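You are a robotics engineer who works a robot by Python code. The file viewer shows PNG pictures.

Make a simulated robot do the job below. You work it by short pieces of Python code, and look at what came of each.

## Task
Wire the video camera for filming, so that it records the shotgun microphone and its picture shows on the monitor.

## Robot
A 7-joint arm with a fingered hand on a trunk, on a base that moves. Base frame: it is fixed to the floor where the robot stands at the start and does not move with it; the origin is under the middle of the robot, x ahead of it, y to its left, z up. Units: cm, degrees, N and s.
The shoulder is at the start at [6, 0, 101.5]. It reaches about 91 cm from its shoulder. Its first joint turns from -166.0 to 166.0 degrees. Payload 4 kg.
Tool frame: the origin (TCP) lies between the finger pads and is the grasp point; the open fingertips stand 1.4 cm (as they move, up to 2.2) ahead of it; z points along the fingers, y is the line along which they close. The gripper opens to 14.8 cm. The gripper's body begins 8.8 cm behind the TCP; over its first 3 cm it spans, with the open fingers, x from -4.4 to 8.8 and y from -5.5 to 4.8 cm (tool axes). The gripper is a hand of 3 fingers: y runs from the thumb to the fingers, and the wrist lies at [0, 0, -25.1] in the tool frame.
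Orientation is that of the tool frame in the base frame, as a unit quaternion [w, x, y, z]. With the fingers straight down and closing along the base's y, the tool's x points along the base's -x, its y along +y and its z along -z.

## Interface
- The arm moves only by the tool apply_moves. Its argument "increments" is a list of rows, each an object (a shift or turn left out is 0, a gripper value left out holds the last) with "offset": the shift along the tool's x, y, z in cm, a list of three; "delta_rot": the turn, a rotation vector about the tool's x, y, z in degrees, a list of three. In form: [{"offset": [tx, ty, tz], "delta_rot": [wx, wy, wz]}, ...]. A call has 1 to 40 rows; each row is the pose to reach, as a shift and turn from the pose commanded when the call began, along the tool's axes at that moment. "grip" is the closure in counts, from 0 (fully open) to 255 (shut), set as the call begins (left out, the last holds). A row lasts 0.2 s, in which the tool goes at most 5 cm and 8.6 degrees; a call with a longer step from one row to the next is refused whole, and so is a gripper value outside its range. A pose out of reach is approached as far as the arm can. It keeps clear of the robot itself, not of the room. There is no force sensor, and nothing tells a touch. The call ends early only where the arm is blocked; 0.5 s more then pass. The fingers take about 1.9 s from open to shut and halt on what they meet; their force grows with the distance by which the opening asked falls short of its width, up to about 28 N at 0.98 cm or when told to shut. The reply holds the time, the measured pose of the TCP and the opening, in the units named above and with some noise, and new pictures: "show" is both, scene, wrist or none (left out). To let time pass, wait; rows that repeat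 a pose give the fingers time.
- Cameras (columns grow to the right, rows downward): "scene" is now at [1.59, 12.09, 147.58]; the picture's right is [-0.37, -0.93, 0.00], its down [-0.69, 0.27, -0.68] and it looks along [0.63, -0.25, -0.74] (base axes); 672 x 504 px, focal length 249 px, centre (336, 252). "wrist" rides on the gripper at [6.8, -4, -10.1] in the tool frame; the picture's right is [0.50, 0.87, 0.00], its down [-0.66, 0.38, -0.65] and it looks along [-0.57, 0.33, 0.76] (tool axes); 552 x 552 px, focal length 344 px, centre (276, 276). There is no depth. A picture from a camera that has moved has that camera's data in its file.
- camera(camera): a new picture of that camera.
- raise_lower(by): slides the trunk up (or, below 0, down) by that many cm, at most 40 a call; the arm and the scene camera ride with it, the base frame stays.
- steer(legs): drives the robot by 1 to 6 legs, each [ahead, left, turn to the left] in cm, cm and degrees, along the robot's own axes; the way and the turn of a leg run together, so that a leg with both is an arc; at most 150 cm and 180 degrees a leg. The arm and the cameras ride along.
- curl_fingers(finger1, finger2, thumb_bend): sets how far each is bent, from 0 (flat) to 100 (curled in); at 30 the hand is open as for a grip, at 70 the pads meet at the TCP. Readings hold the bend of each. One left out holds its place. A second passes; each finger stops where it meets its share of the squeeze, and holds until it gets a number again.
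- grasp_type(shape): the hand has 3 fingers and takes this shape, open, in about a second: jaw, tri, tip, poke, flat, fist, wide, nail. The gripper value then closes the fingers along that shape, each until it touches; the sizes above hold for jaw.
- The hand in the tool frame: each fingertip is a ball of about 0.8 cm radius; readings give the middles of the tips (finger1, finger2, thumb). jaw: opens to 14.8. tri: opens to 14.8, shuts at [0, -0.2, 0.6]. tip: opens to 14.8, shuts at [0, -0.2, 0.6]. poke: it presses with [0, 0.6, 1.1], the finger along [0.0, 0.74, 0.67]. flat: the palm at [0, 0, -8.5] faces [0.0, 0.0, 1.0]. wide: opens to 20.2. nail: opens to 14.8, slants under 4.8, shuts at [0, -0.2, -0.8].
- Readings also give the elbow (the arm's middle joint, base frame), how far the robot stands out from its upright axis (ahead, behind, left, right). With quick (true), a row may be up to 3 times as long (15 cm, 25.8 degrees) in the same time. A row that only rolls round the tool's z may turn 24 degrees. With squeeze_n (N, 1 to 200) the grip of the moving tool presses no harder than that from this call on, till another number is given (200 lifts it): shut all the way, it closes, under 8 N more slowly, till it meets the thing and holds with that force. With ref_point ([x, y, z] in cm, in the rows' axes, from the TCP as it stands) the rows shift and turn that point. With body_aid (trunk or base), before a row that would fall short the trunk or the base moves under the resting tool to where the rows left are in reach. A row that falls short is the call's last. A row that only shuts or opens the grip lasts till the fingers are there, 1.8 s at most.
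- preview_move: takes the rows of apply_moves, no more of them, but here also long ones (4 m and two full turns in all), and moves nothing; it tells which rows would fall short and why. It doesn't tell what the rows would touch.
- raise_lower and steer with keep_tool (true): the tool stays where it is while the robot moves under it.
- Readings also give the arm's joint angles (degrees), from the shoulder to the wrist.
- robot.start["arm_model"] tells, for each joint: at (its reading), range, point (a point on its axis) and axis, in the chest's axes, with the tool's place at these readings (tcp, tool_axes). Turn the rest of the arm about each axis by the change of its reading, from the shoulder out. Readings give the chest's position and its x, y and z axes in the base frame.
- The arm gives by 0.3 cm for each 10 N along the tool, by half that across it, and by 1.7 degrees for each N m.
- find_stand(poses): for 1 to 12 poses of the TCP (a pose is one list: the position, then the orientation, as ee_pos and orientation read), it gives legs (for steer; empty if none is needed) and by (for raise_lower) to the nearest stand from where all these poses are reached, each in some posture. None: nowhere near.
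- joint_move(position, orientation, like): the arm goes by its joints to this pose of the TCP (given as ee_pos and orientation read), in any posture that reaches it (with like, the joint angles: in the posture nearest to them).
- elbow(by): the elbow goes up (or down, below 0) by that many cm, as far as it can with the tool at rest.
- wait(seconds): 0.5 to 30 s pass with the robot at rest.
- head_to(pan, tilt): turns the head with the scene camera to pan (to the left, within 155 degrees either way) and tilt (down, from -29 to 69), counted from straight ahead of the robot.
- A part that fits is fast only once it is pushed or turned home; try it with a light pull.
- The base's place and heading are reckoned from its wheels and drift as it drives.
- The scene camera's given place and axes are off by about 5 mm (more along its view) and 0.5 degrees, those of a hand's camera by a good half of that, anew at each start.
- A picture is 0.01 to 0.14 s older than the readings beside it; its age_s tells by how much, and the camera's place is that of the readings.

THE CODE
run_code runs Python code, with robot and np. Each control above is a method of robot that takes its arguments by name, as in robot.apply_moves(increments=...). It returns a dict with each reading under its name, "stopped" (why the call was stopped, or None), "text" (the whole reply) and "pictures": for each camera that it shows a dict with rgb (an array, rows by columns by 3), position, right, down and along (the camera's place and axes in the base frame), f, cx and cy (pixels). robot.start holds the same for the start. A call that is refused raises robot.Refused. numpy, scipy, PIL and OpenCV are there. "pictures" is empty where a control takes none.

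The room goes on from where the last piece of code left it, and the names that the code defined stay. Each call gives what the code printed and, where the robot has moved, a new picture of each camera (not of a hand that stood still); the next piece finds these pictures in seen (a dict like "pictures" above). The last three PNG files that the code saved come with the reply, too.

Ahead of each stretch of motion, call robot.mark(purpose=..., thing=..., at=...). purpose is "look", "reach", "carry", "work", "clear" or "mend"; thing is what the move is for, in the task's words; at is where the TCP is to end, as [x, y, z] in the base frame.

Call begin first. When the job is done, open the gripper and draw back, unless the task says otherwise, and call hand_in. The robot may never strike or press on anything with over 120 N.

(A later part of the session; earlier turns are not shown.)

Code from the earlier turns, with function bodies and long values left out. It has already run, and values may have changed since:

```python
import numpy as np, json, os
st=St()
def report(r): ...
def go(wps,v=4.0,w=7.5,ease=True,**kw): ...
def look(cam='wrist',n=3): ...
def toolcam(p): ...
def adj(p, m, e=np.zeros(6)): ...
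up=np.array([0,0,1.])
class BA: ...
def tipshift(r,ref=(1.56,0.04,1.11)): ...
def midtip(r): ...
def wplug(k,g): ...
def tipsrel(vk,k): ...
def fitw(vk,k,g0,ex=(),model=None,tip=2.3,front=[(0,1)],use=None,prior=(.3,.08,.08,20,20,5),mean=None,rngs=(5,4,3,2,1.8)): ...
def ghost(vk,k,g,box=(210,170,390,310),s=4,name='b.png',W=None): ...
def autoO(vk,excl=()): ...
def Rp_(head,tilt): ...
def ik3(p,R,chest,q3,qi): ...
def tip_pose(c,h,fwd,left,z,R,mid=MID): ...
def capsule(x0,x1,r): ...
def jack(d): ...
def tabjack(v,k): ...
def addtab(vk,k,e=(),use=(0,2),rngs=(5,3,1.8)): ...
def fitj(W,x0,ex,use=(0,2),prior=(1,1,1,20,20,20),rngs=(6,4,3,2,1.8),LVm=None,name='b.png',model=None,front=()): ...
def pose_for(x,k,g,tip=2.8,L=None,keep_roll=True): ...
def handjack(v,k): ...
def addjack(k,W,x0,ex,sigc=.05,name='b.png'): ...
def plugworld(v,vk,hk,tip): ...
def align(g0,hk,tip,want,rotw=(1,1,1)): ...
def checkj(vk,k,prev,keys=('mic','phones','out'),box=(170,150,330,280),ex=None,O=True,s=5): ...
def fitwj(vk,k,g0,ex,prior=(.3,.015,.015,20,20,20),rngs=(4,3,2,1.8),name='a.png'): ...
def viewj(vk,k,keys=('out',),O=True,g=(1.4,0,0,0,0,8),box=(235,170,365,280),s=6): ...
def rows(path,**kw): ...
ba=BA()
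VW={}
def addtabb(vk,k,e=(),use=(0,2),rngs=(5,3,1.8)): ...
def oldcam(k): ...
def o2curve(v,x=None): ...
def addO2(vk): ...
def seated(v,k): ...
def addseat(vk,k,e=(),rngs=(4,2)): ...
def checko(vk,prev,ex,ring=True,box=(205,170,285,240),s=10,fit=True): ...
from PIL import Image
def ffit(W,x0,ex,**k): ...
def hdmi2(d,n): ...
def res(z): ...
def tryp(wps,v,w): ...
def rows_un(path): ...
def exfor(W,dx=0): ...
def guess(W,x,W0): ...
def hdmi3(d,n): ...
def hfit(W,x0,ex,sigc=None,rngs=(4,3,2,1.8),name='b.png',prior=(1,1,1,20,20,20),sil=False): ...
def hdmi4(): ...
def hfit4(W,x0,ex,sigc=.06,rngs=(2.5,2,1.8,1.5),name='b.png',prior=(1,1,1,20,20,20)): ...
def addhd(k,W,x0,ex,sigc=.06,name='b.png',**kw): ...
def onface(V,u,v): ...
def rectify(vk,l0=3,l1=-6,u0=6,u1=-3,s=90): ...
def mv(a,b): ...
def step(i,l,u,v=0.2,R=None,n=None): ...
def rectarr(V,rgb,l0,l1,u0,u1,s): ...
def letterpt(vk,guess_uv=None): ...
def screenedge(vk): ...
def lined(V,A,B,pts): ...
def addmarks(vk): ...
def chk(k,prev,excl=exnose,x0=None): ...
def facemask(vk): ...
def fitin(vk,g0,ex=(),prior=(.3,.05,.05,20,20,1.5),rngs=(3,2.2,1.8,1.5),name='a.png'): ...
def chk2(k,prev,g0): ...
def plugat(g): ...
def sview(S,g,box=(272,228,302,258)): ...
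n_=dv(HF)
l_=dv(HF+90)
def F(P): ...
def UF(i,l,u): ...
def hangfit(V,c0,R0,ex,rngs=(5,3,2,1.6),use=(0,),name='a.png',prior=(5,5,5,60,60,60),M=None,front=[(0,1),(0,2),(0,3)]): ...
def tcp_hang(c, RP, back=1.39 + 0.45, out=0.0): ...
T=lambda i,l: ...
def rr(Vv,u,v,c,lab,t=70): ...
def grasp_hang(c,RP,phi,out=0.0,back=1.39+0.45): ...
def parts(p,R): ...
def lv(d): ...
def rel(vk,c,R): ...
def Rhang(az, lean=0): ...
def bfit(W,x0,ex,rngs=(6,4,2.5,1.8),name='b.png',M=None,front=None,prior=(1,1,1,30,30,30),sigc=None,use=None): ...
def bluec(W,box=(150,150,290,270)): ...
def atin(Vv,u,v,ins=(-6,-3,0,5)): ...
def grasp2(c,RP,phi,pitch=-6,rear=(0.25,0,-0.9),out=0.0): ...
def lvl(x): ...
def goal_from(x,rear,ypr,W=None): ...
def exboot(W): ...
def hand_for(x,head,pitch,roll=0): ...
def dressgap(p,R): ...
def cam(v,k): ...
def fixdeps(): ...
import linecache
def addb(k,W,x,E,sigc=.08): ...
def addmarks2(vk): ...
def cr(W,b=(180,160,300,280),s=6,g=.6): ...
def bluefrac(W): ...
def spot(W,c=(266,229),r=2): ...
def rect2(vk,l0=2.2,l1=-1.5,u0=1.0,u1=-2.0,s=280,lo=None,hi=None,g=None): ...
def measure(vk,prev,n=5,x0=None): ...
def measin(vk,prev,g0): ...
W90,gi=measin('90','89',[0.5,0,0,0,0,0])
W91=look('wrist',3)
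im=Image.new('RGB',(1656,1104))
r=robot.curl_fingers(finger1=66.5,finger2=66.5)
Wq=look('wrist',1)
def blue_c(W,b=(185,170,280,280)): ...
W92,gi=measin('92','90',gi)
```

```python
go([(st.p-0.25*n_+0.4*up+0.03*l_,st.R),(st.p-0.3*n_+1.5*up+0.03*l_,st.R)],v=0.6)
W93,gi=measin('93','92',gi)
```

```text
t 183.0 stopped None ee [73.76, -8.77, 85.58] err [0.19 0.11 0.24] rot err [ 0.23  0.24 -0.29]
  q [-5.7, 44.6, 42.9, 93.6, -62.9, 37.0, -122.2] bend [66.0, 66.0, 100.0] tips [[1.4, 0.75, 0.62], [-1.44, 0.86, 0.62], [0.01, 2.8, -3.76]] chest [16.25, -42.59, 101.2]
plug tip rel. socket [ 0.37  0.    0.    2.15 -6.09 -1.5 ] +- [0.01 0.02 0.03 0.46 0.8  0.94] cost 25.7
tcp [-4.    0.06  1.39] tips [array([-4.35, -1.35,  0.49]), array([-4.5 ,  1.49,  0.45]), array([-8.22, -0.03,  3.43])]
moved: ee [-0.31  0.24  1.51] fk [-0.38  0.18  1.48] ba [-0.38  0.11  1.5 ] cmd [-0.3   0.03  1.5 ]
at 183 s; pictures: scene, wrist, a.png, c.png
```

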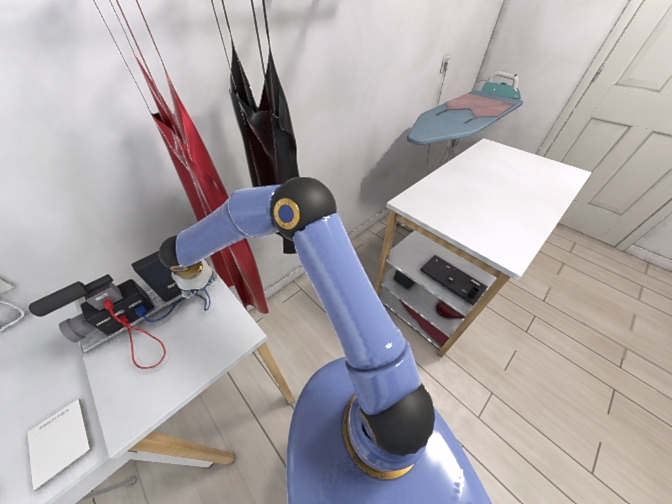

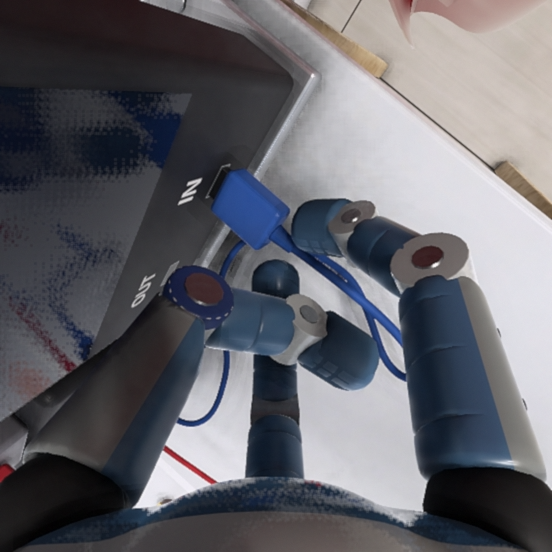

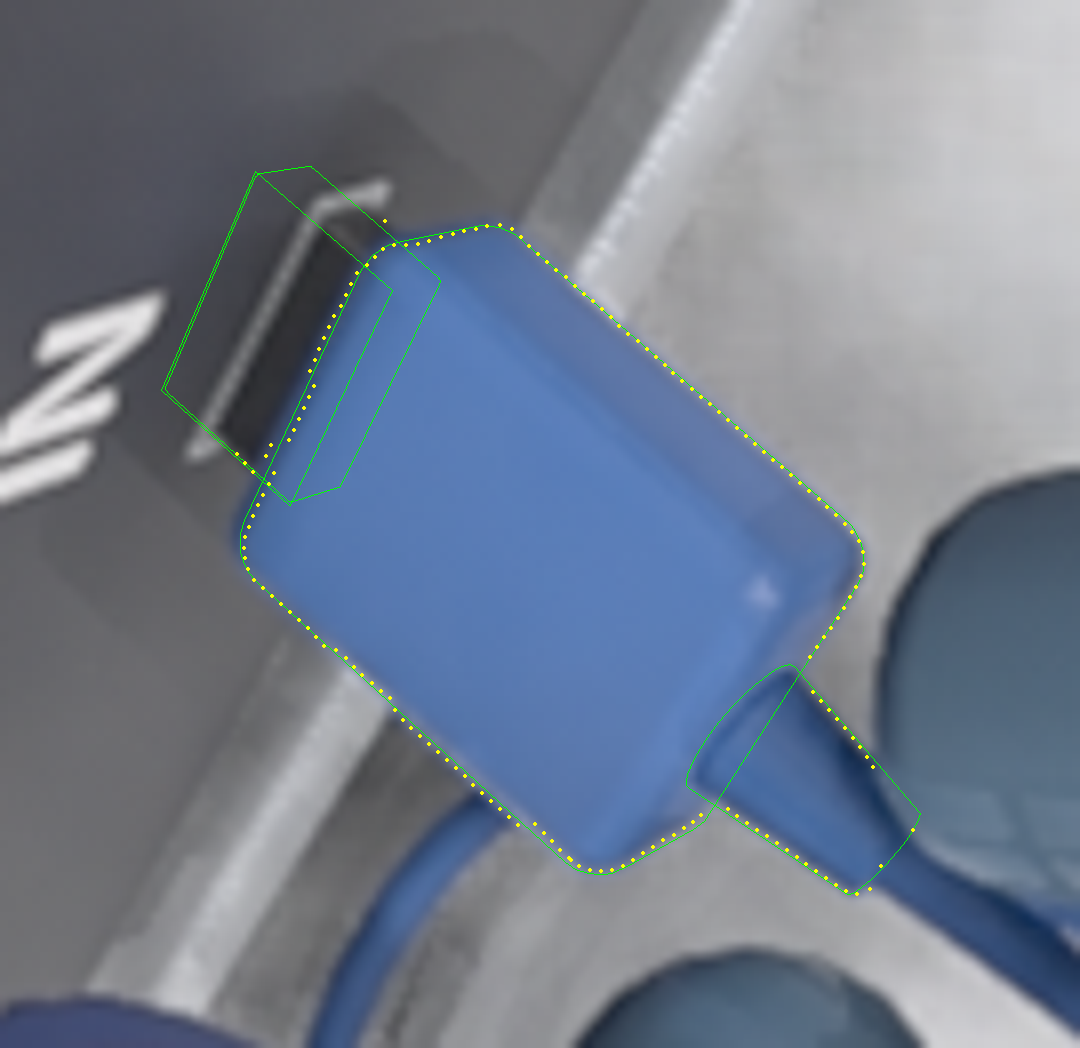

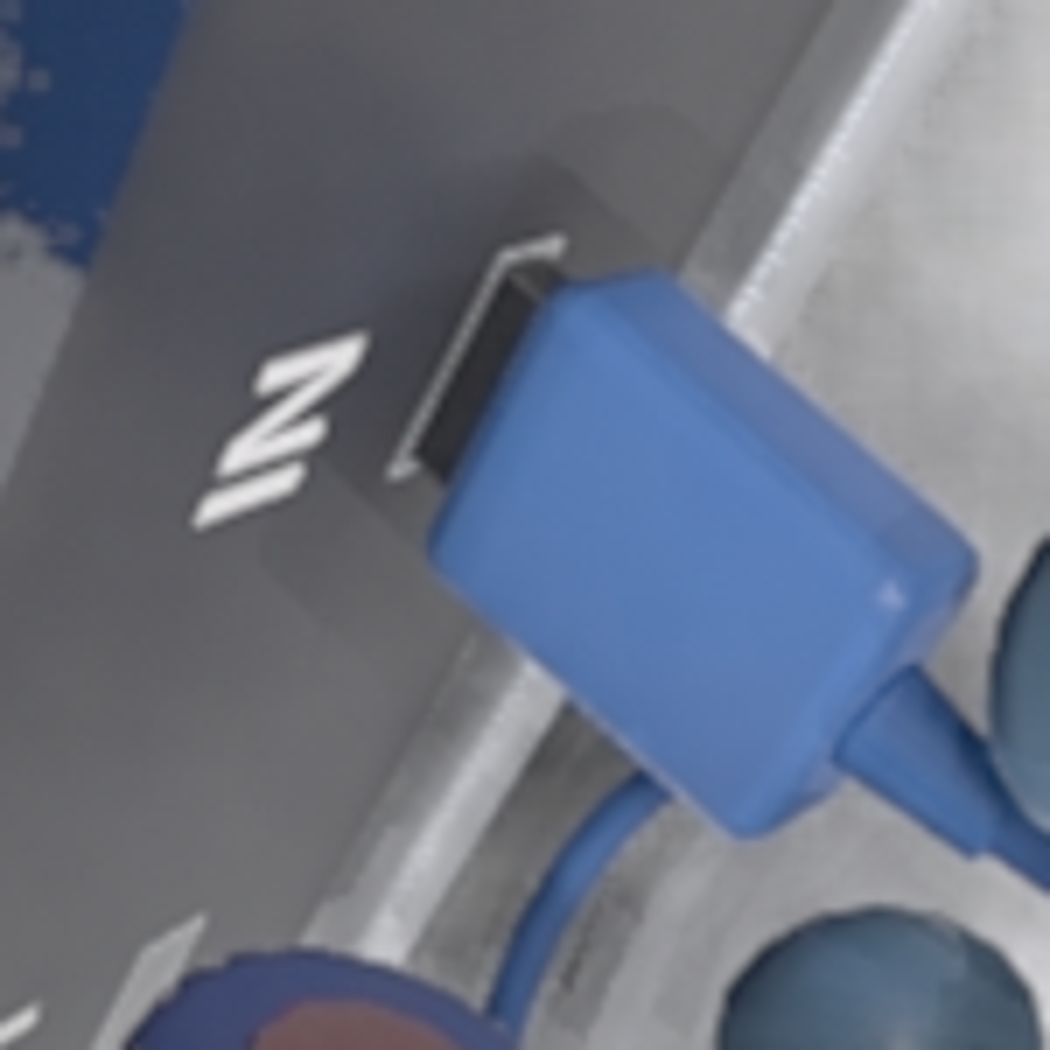

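```python
r=robot.curl_fingers(finger1=69.8,finger2=69.8);report(r)
W94,gi=measin('94','93',gi)
```

```text
t 184.2 stopped None ee [73.75, -8.78, 85.56] err [0.18 0.1  0.22] rot err [ 0.23  0.24 -0.29]
  q [-5.7, 44.6, 42.9, 93.6, -62.9, 37.0, -122.2] bend [69.0, 69.0, 100.0] tips [[0.77, 0.51, 0.6], [-0.9, 0.51, 0.6], [0.02, 2.85, -3.98]] chest [16.25, -42.59, 101.2]
plug tip rel. socket [ 0.4  -0.01  0.04 -1.51 -5.44  0.37] +- [0.01 0.02 0.03 0.48 0.8  0.92] cost 30.3
tcp [-4.02  0.04  1.37] tips [array([-4.19, -0.73,  0.6 ]), array([-4.21,  0.94,  0.6 ]), array([-8.39, -0.06,  3.58])]
moved: ee [-0.01 -0.01 -0.02] fk [0. 0. 0.] ba [-0.03 -0.02 -0.02] cmd [0. 0. 0.]
at 184 s; pictures: scene, wrist, a.png, c.png
```

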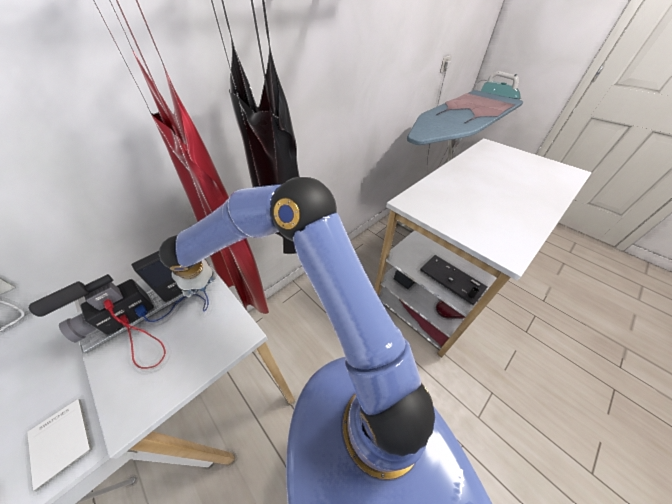

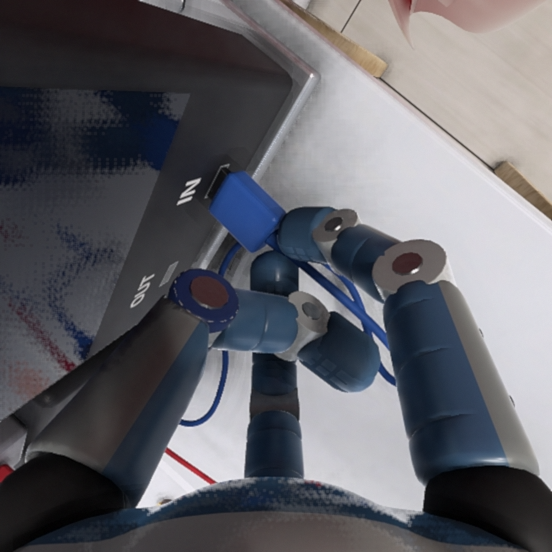

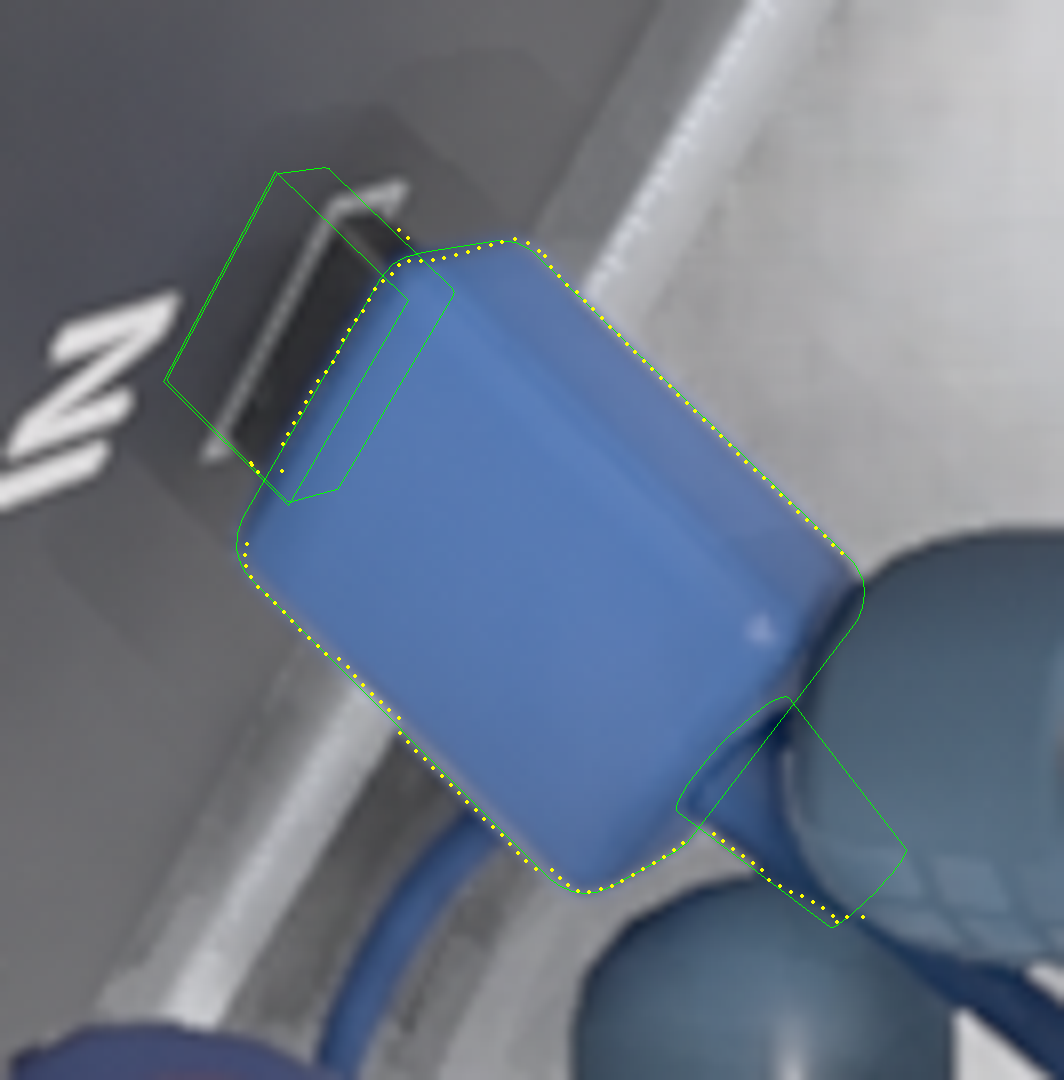

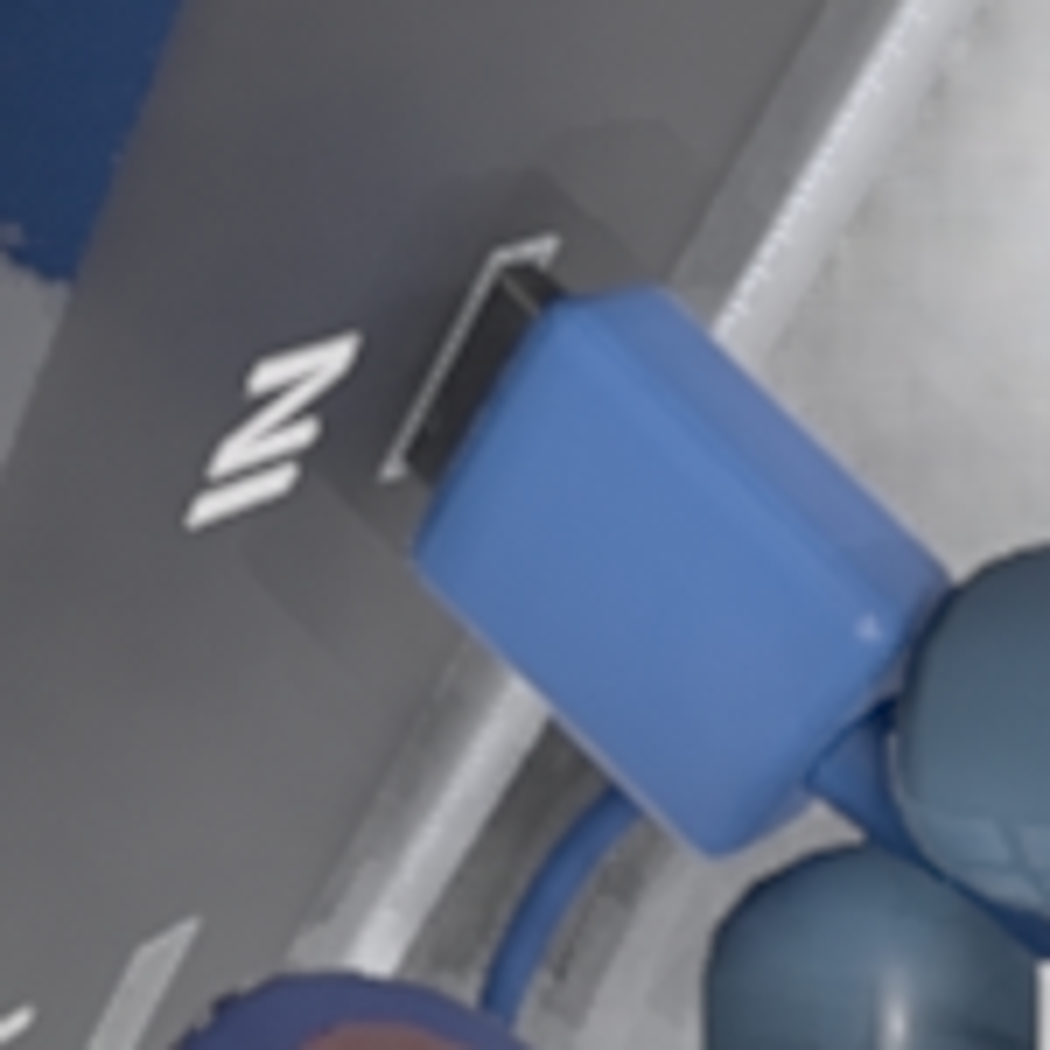

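```python
robot.mark(purpose='work',thing='push the blue video cable plug home in the monitor IN socket',at=[float(a) for a in st.p+1.0*n_-0.4*up])
go([(st.p+0.2*n_-0.35*up-0.1*l_,st.R),(st.p+0.85*n_-0.38*up-0.1*l_,st.R)],v=0.22)
W95,gi=measin('95','94',[0.7,0,0,0,-1,0])
```

```text
t 185.9 stopped None ee [74.13, -8.82, 85.29] err [-0.27 -0.16  0.33] rot err [ 0.02  0.38 -0.25]
  q [-5.8, 46.0, 42.9, 91.9, -62.4, 37.8, -123.6] bend [69.0, 68.0, 100.0] tips [[0.81, 0.28, 0.7], [-1.27, 0.21, 0.65], [-0.03, 2.77, -3.85]] chest [16.32, -42.55, 101.28]
plug tip rel. socket [ 0.9   0.03  0.02  0.06 -2.66  1.5 ] +- [0.01 0.02 0.04 0.74 1.17 1.37] cost 33.5
tcp [-3.6  -0.14  0.98] tips [array([-3.52, -0.94,  0.22]), array([-3.51,  1.14,  0.31]), array([-7.81, -0.18,  3.15])]
moved: ee [ 0.34 -0.18 -0.27] fk [ 0.59 -0.21 -0.41] ba [ 0.42 -0.18 -0.39] cmd [ 0.85 -0.1  -0.38]
at 186 s; pictures: scene, wrist, a.png, c.png
```

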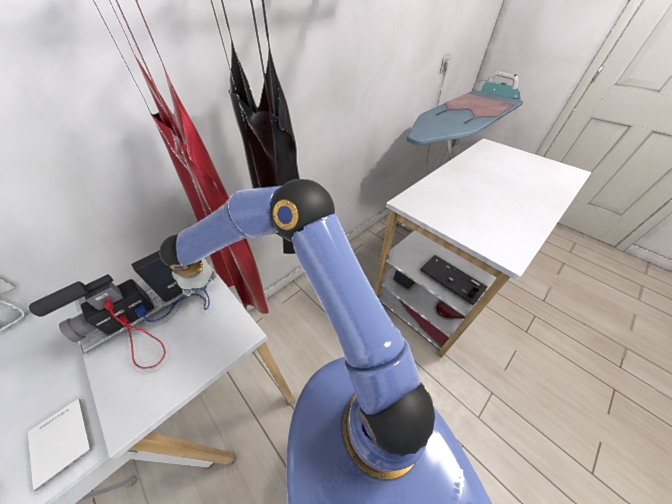

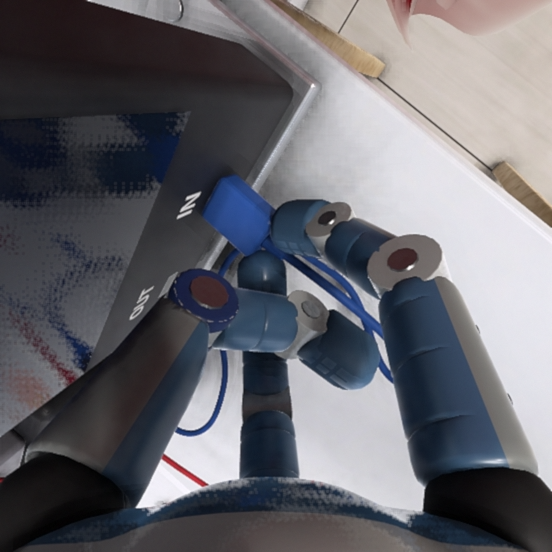

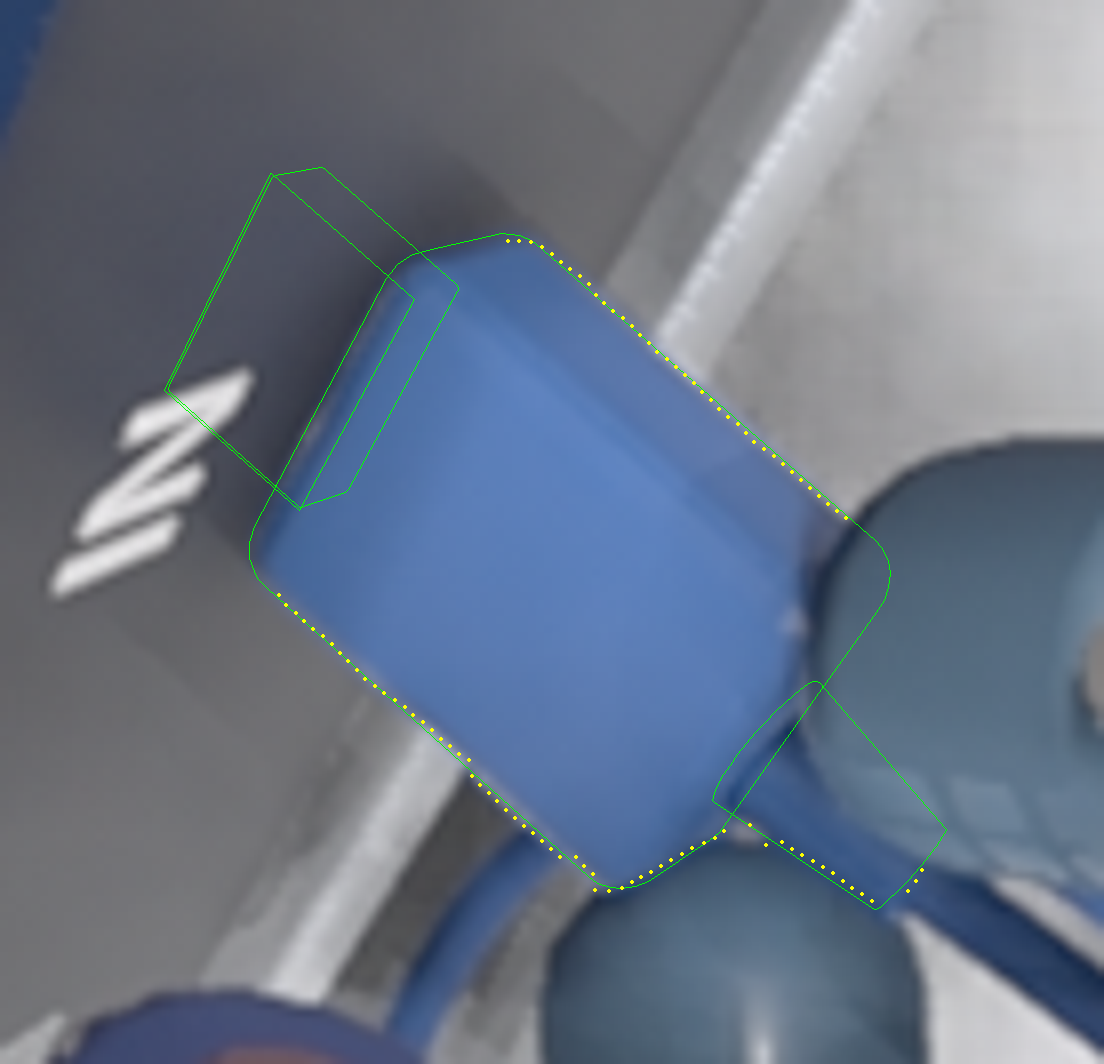

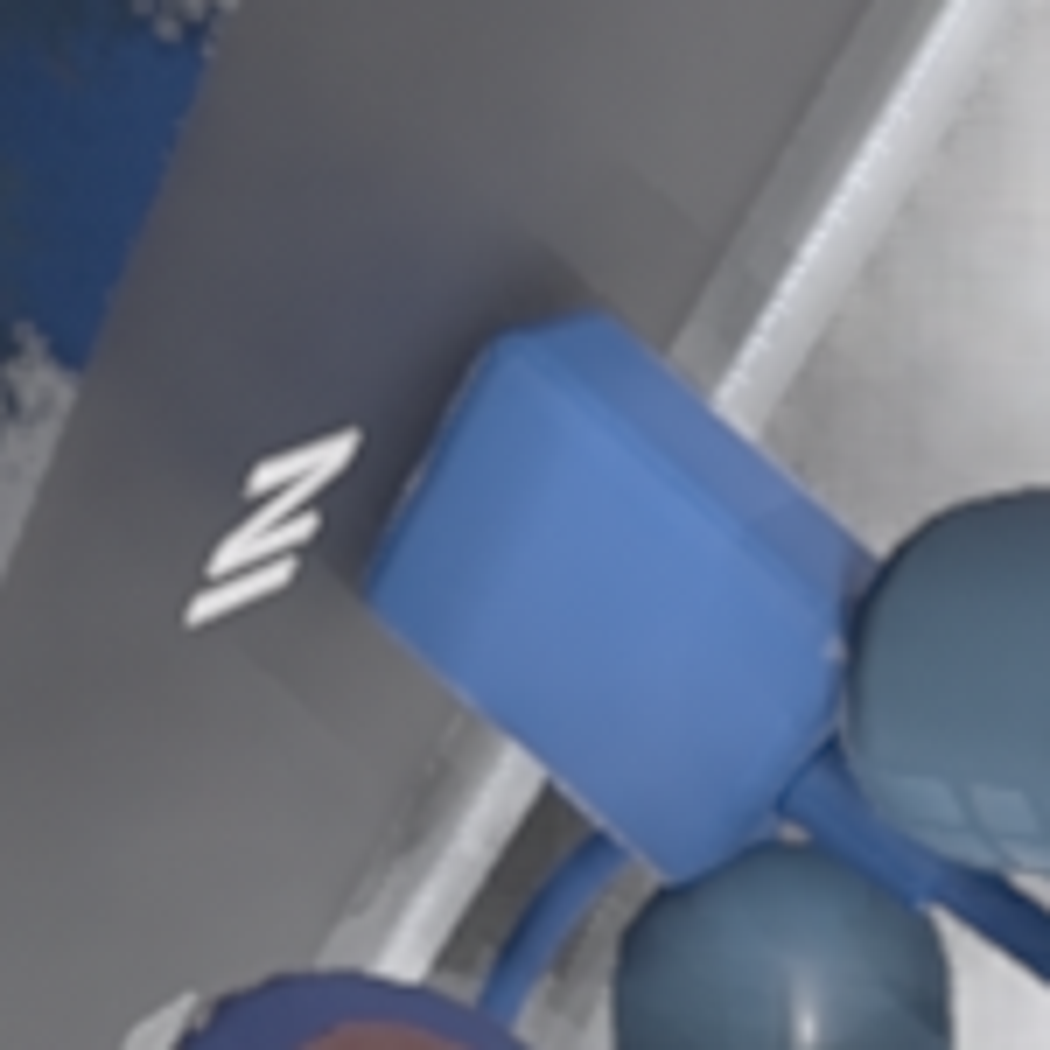

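```python
go([(st.p-0.75*n_+0.03*l_,st.R)],v=0.3)
W96,gi=measin('96','95',[0.9,0,0,0,-2,0])
```

```text
t 187.2 stopped None ee [74.12, -8.89, 85.1] err [0.43 0.02 0.14] rot err [ 0.37 -0.15 -0.19]
  q [-5.9, 45.2, 42.4, 93.1, -63.3, 36.6, -122.2] bend [68.0, 70.0, 100.0] tips [[1.04, 0.45, 0.67], [-0.71, 0.63, 0.59], [-0.03, 2.77, -3.85]] chest [16.45, -42.64, 101.21]
plug tip rel. socket [ 0.79 -0.    0.05  3.83 -0.59  1.03] +- [0.01 0.02 0.03 0.59 1.02 1.29] cost 24.5
tcp [-3.63 -0.11  1.  ] tips [array([-3.71, -1.15,  0.2 ]), array([-3.93,  0.59,  0.19]), array([-7.87, -0.16,  3.13])]
moved: ee [-0.04 -0.06 -0.19] fk [-0.07 -0.09  0.05] ba [-0.04  0.02  0.03] cmd [-0.75  0.03  0.  ]
at 187 s; pictures: scene, wrist, a.png, c.png
```

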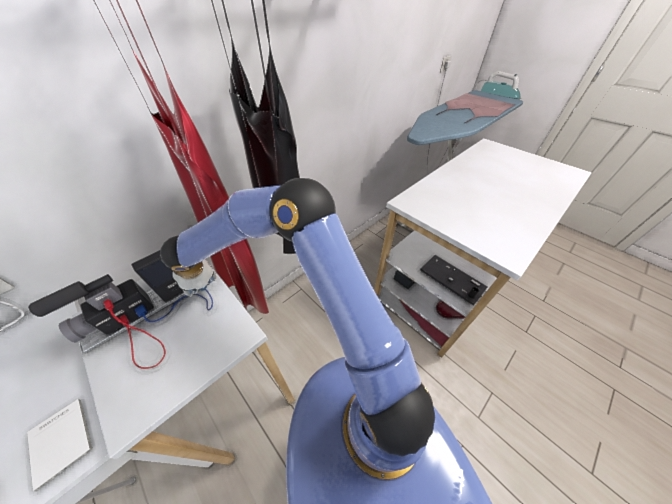

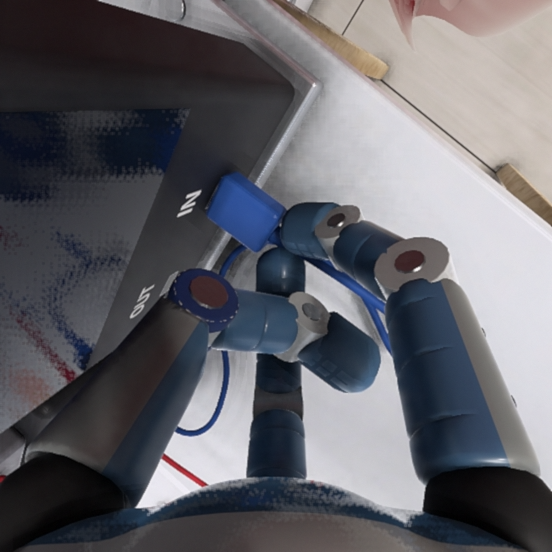

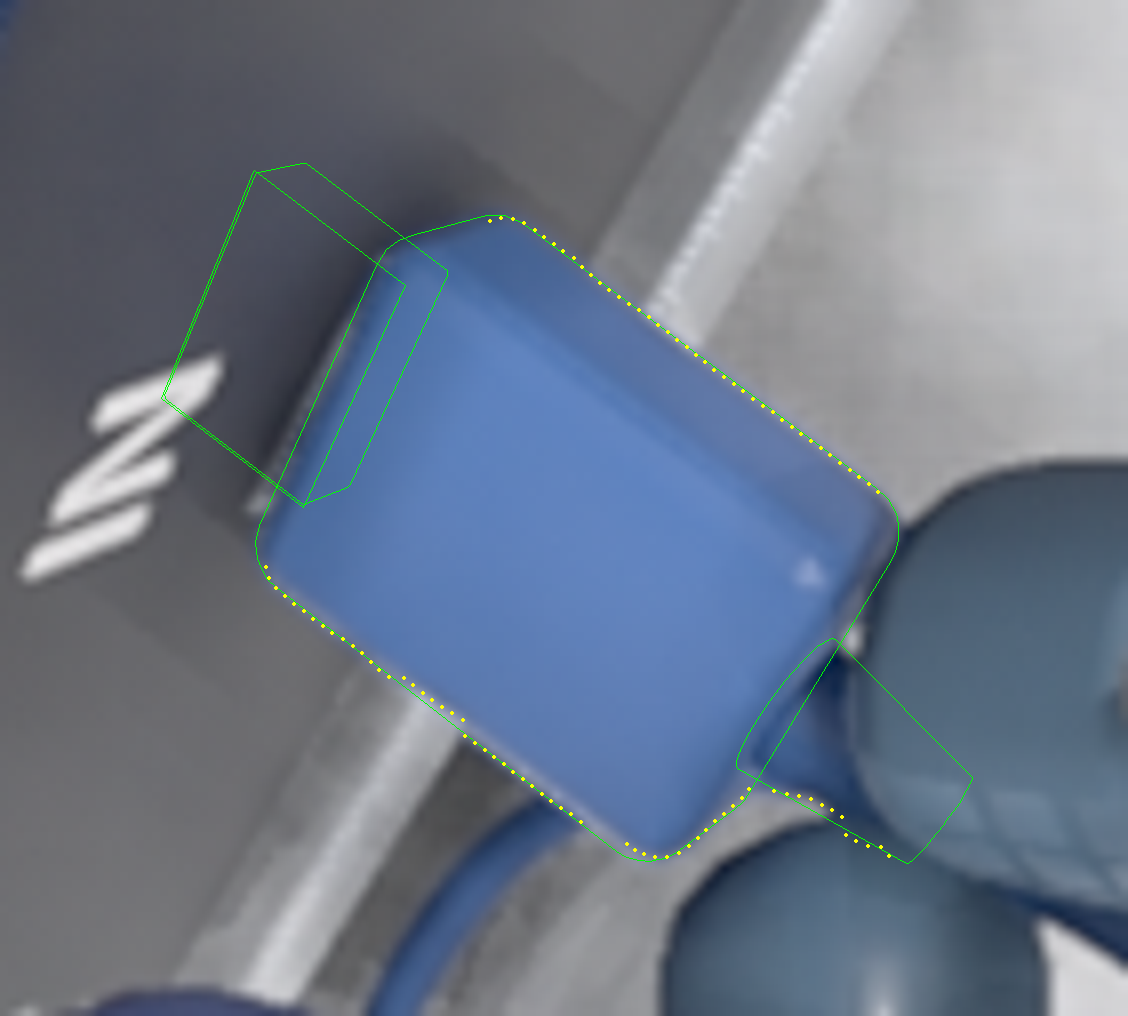

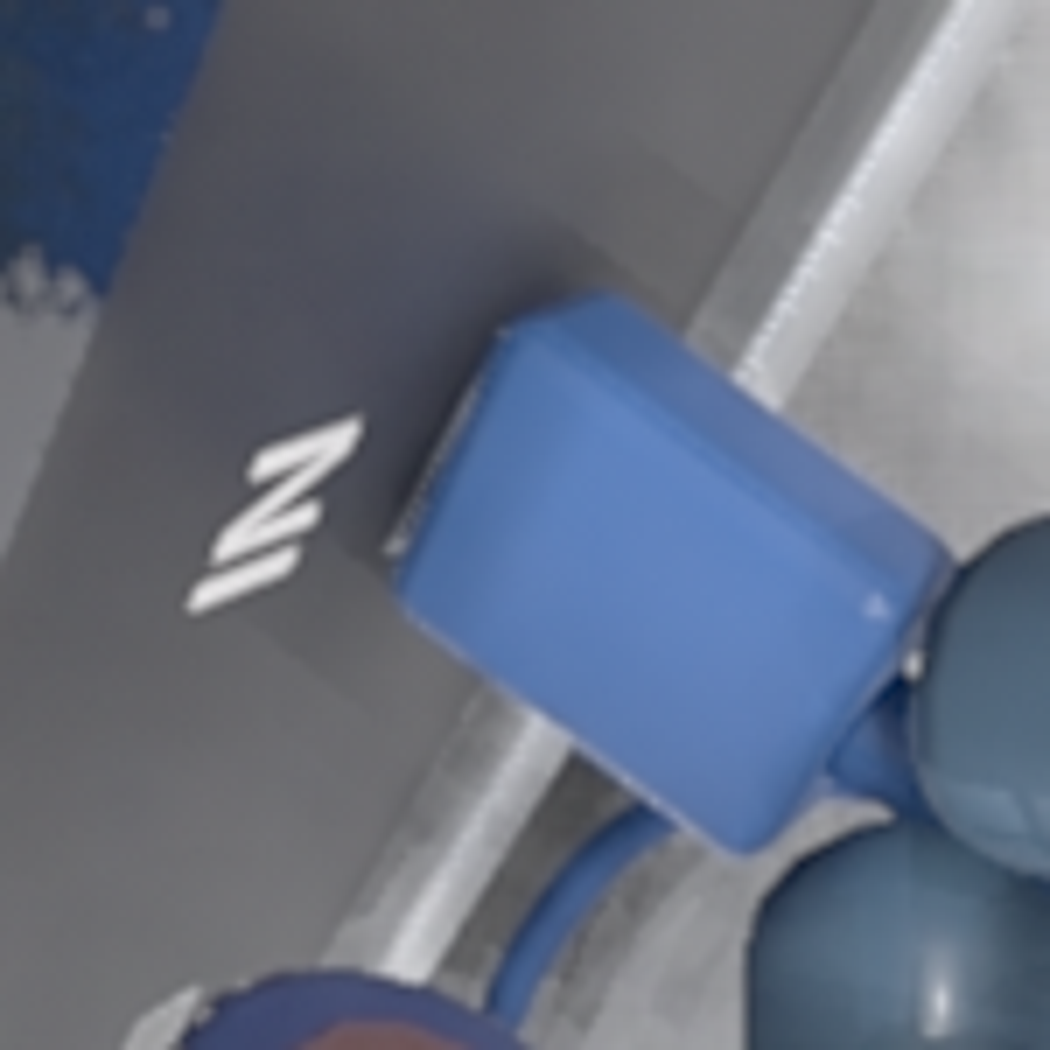

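```python
print(F(st.p))
go([(st.p+0.3*n_+0.12*l_,st.R),(st.p+0.78*n_+0.12*l_,st.R)],v=0.22)
W97,gi=measin('97','96',[0.9,0,0,0,-2,0])
```

```text
[-4.03 -0.01  0.7 ]
t 188.6 stopped None ee [74.17, -8.7, 85.23] err [-0.2  -0.19  0.27] rot err [ 0.14  0.3  -0.3 ]
  q [-6.0, 45.9, 42.8, 91.8, -62.5, 37.7, -123.5] bend [70.0, 68.0, 100.0] tips [[0.62, 0.58, 0.65], [-1.34, 0.26, 0.65], [0.11, 2.82, -4.0]] chest [16.35, -42.59, 101.3]
plug tip rel. socket [ 0.89  0.   -0.02 -2.69 -2.11  0.71] +- [0.01 0.02 0.04 0.77 1.23 1.4 ] cost 27.9
tcp [-3.45 -0.05  1.1 ] tips [array([-3.66, -0.67,  0.26]), array([-3.41,  1.29,  0.41]), array([-7.79, -0.22,  3.37])]
moved: ee [0.12 0.16 0.13] fk [0.19 0.16 0.11] ba [0.18 0.06 0.1 ] cmd [0.78 0.12 0.  ]
at 189 s; pictures: scene, wrist, a.png, c.png
```

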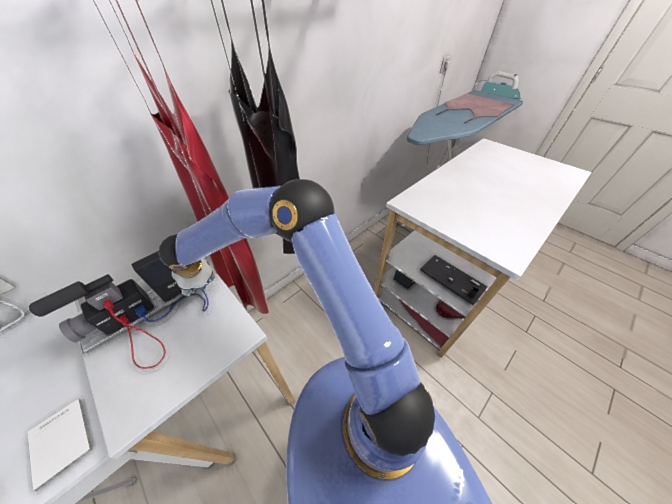

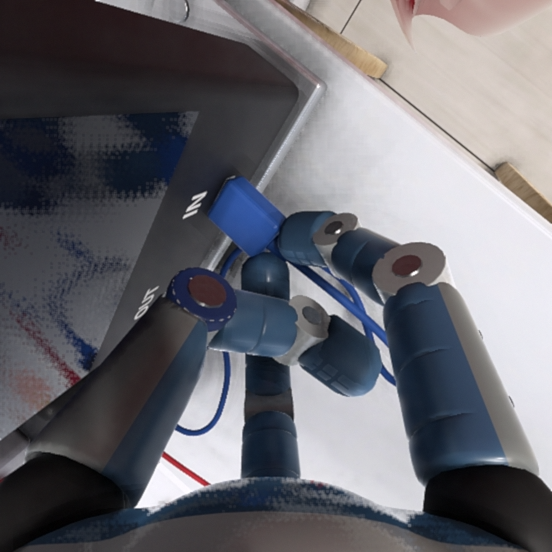

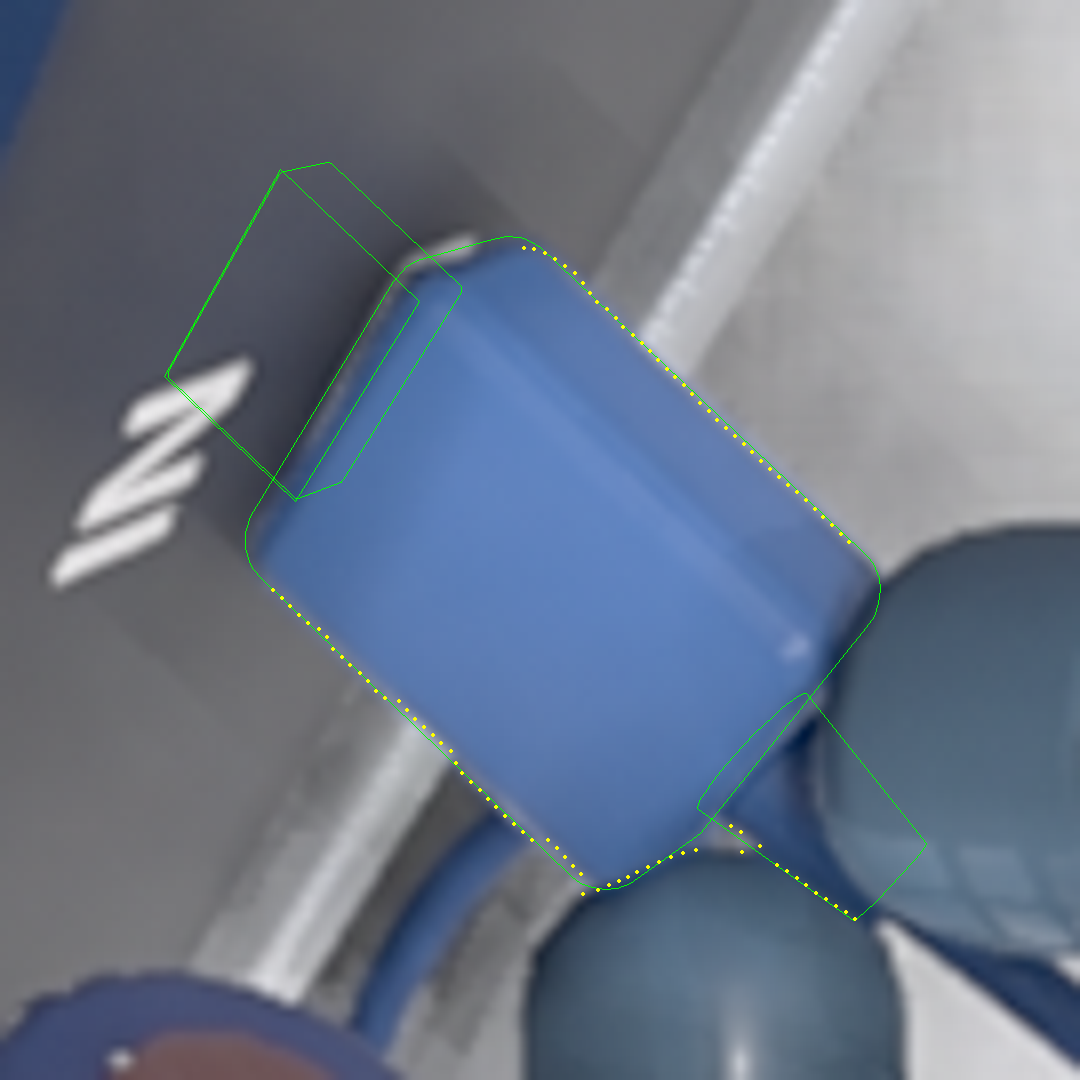

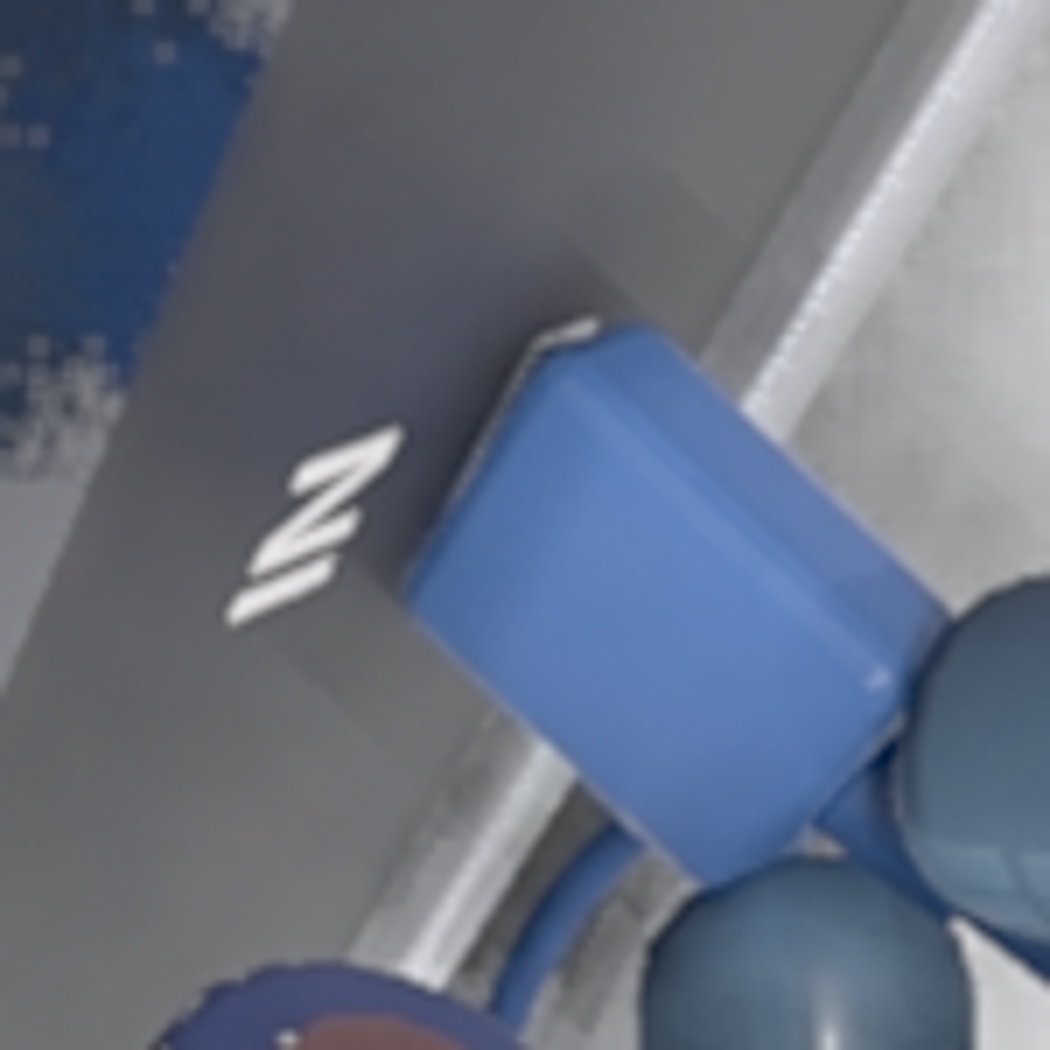

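```python
step(0.05,-0.2,-0.1,v=0.12)
W98,gi=measin('98','97',[0.9,0,0,0,-2,0])
def rr(vk): return rect2(vk,l0=2.5,l1=-2,u0=2.6,u1=-1.4,s=120,lo=10,hi=160)
im=Image.new('RGB',(1080,960))
for j,k in enumerate(['95','96','97','98']): im.paste(rr(k),(540*(j%2),480*(j//2)))
im.save('b.png')
```

```text
t 189.3 stopped None ee [74.18, -8.75, 85.23] err [-0.31 -0.07  0.37] rot err [ 0.1   0.49 -0.32]
  q [-5.9, 46.0, 42.8, 91.7, -62.3, 37.8, -123.7] bend [70.0, 68.0, 100.0] tips [[0.7, 0.47, 0.57], [-1.22, 0.17, 0.68], [0.0, 2.78, -3.86]] chest [16.33, -42.6, 101.31]
plug tip rel. socket [ 0.93  0.03  0.01 -0.07 -0.85  0.88] +- [0.01 0.02 0.04 0.71 1.17 1.39] cost 29.1
tcp [-3.5  -0.12  1.  ] tips [array([-3.65, -0.82,  0.28]), array([-3.36,  1.1 ,  0.32]), array([-7.73, -0.18,  3.18])]
moved: ee [-0.01 -0.05  0.  ] fk [-0.02 -0.12 -0.06] ba [-0.05 -0.07 -0.1 ] cmd [ 0.05 -0.2  -0.1 ]
at 189 s; pictures: scene, wrist, a.png, c.png, b.png
```

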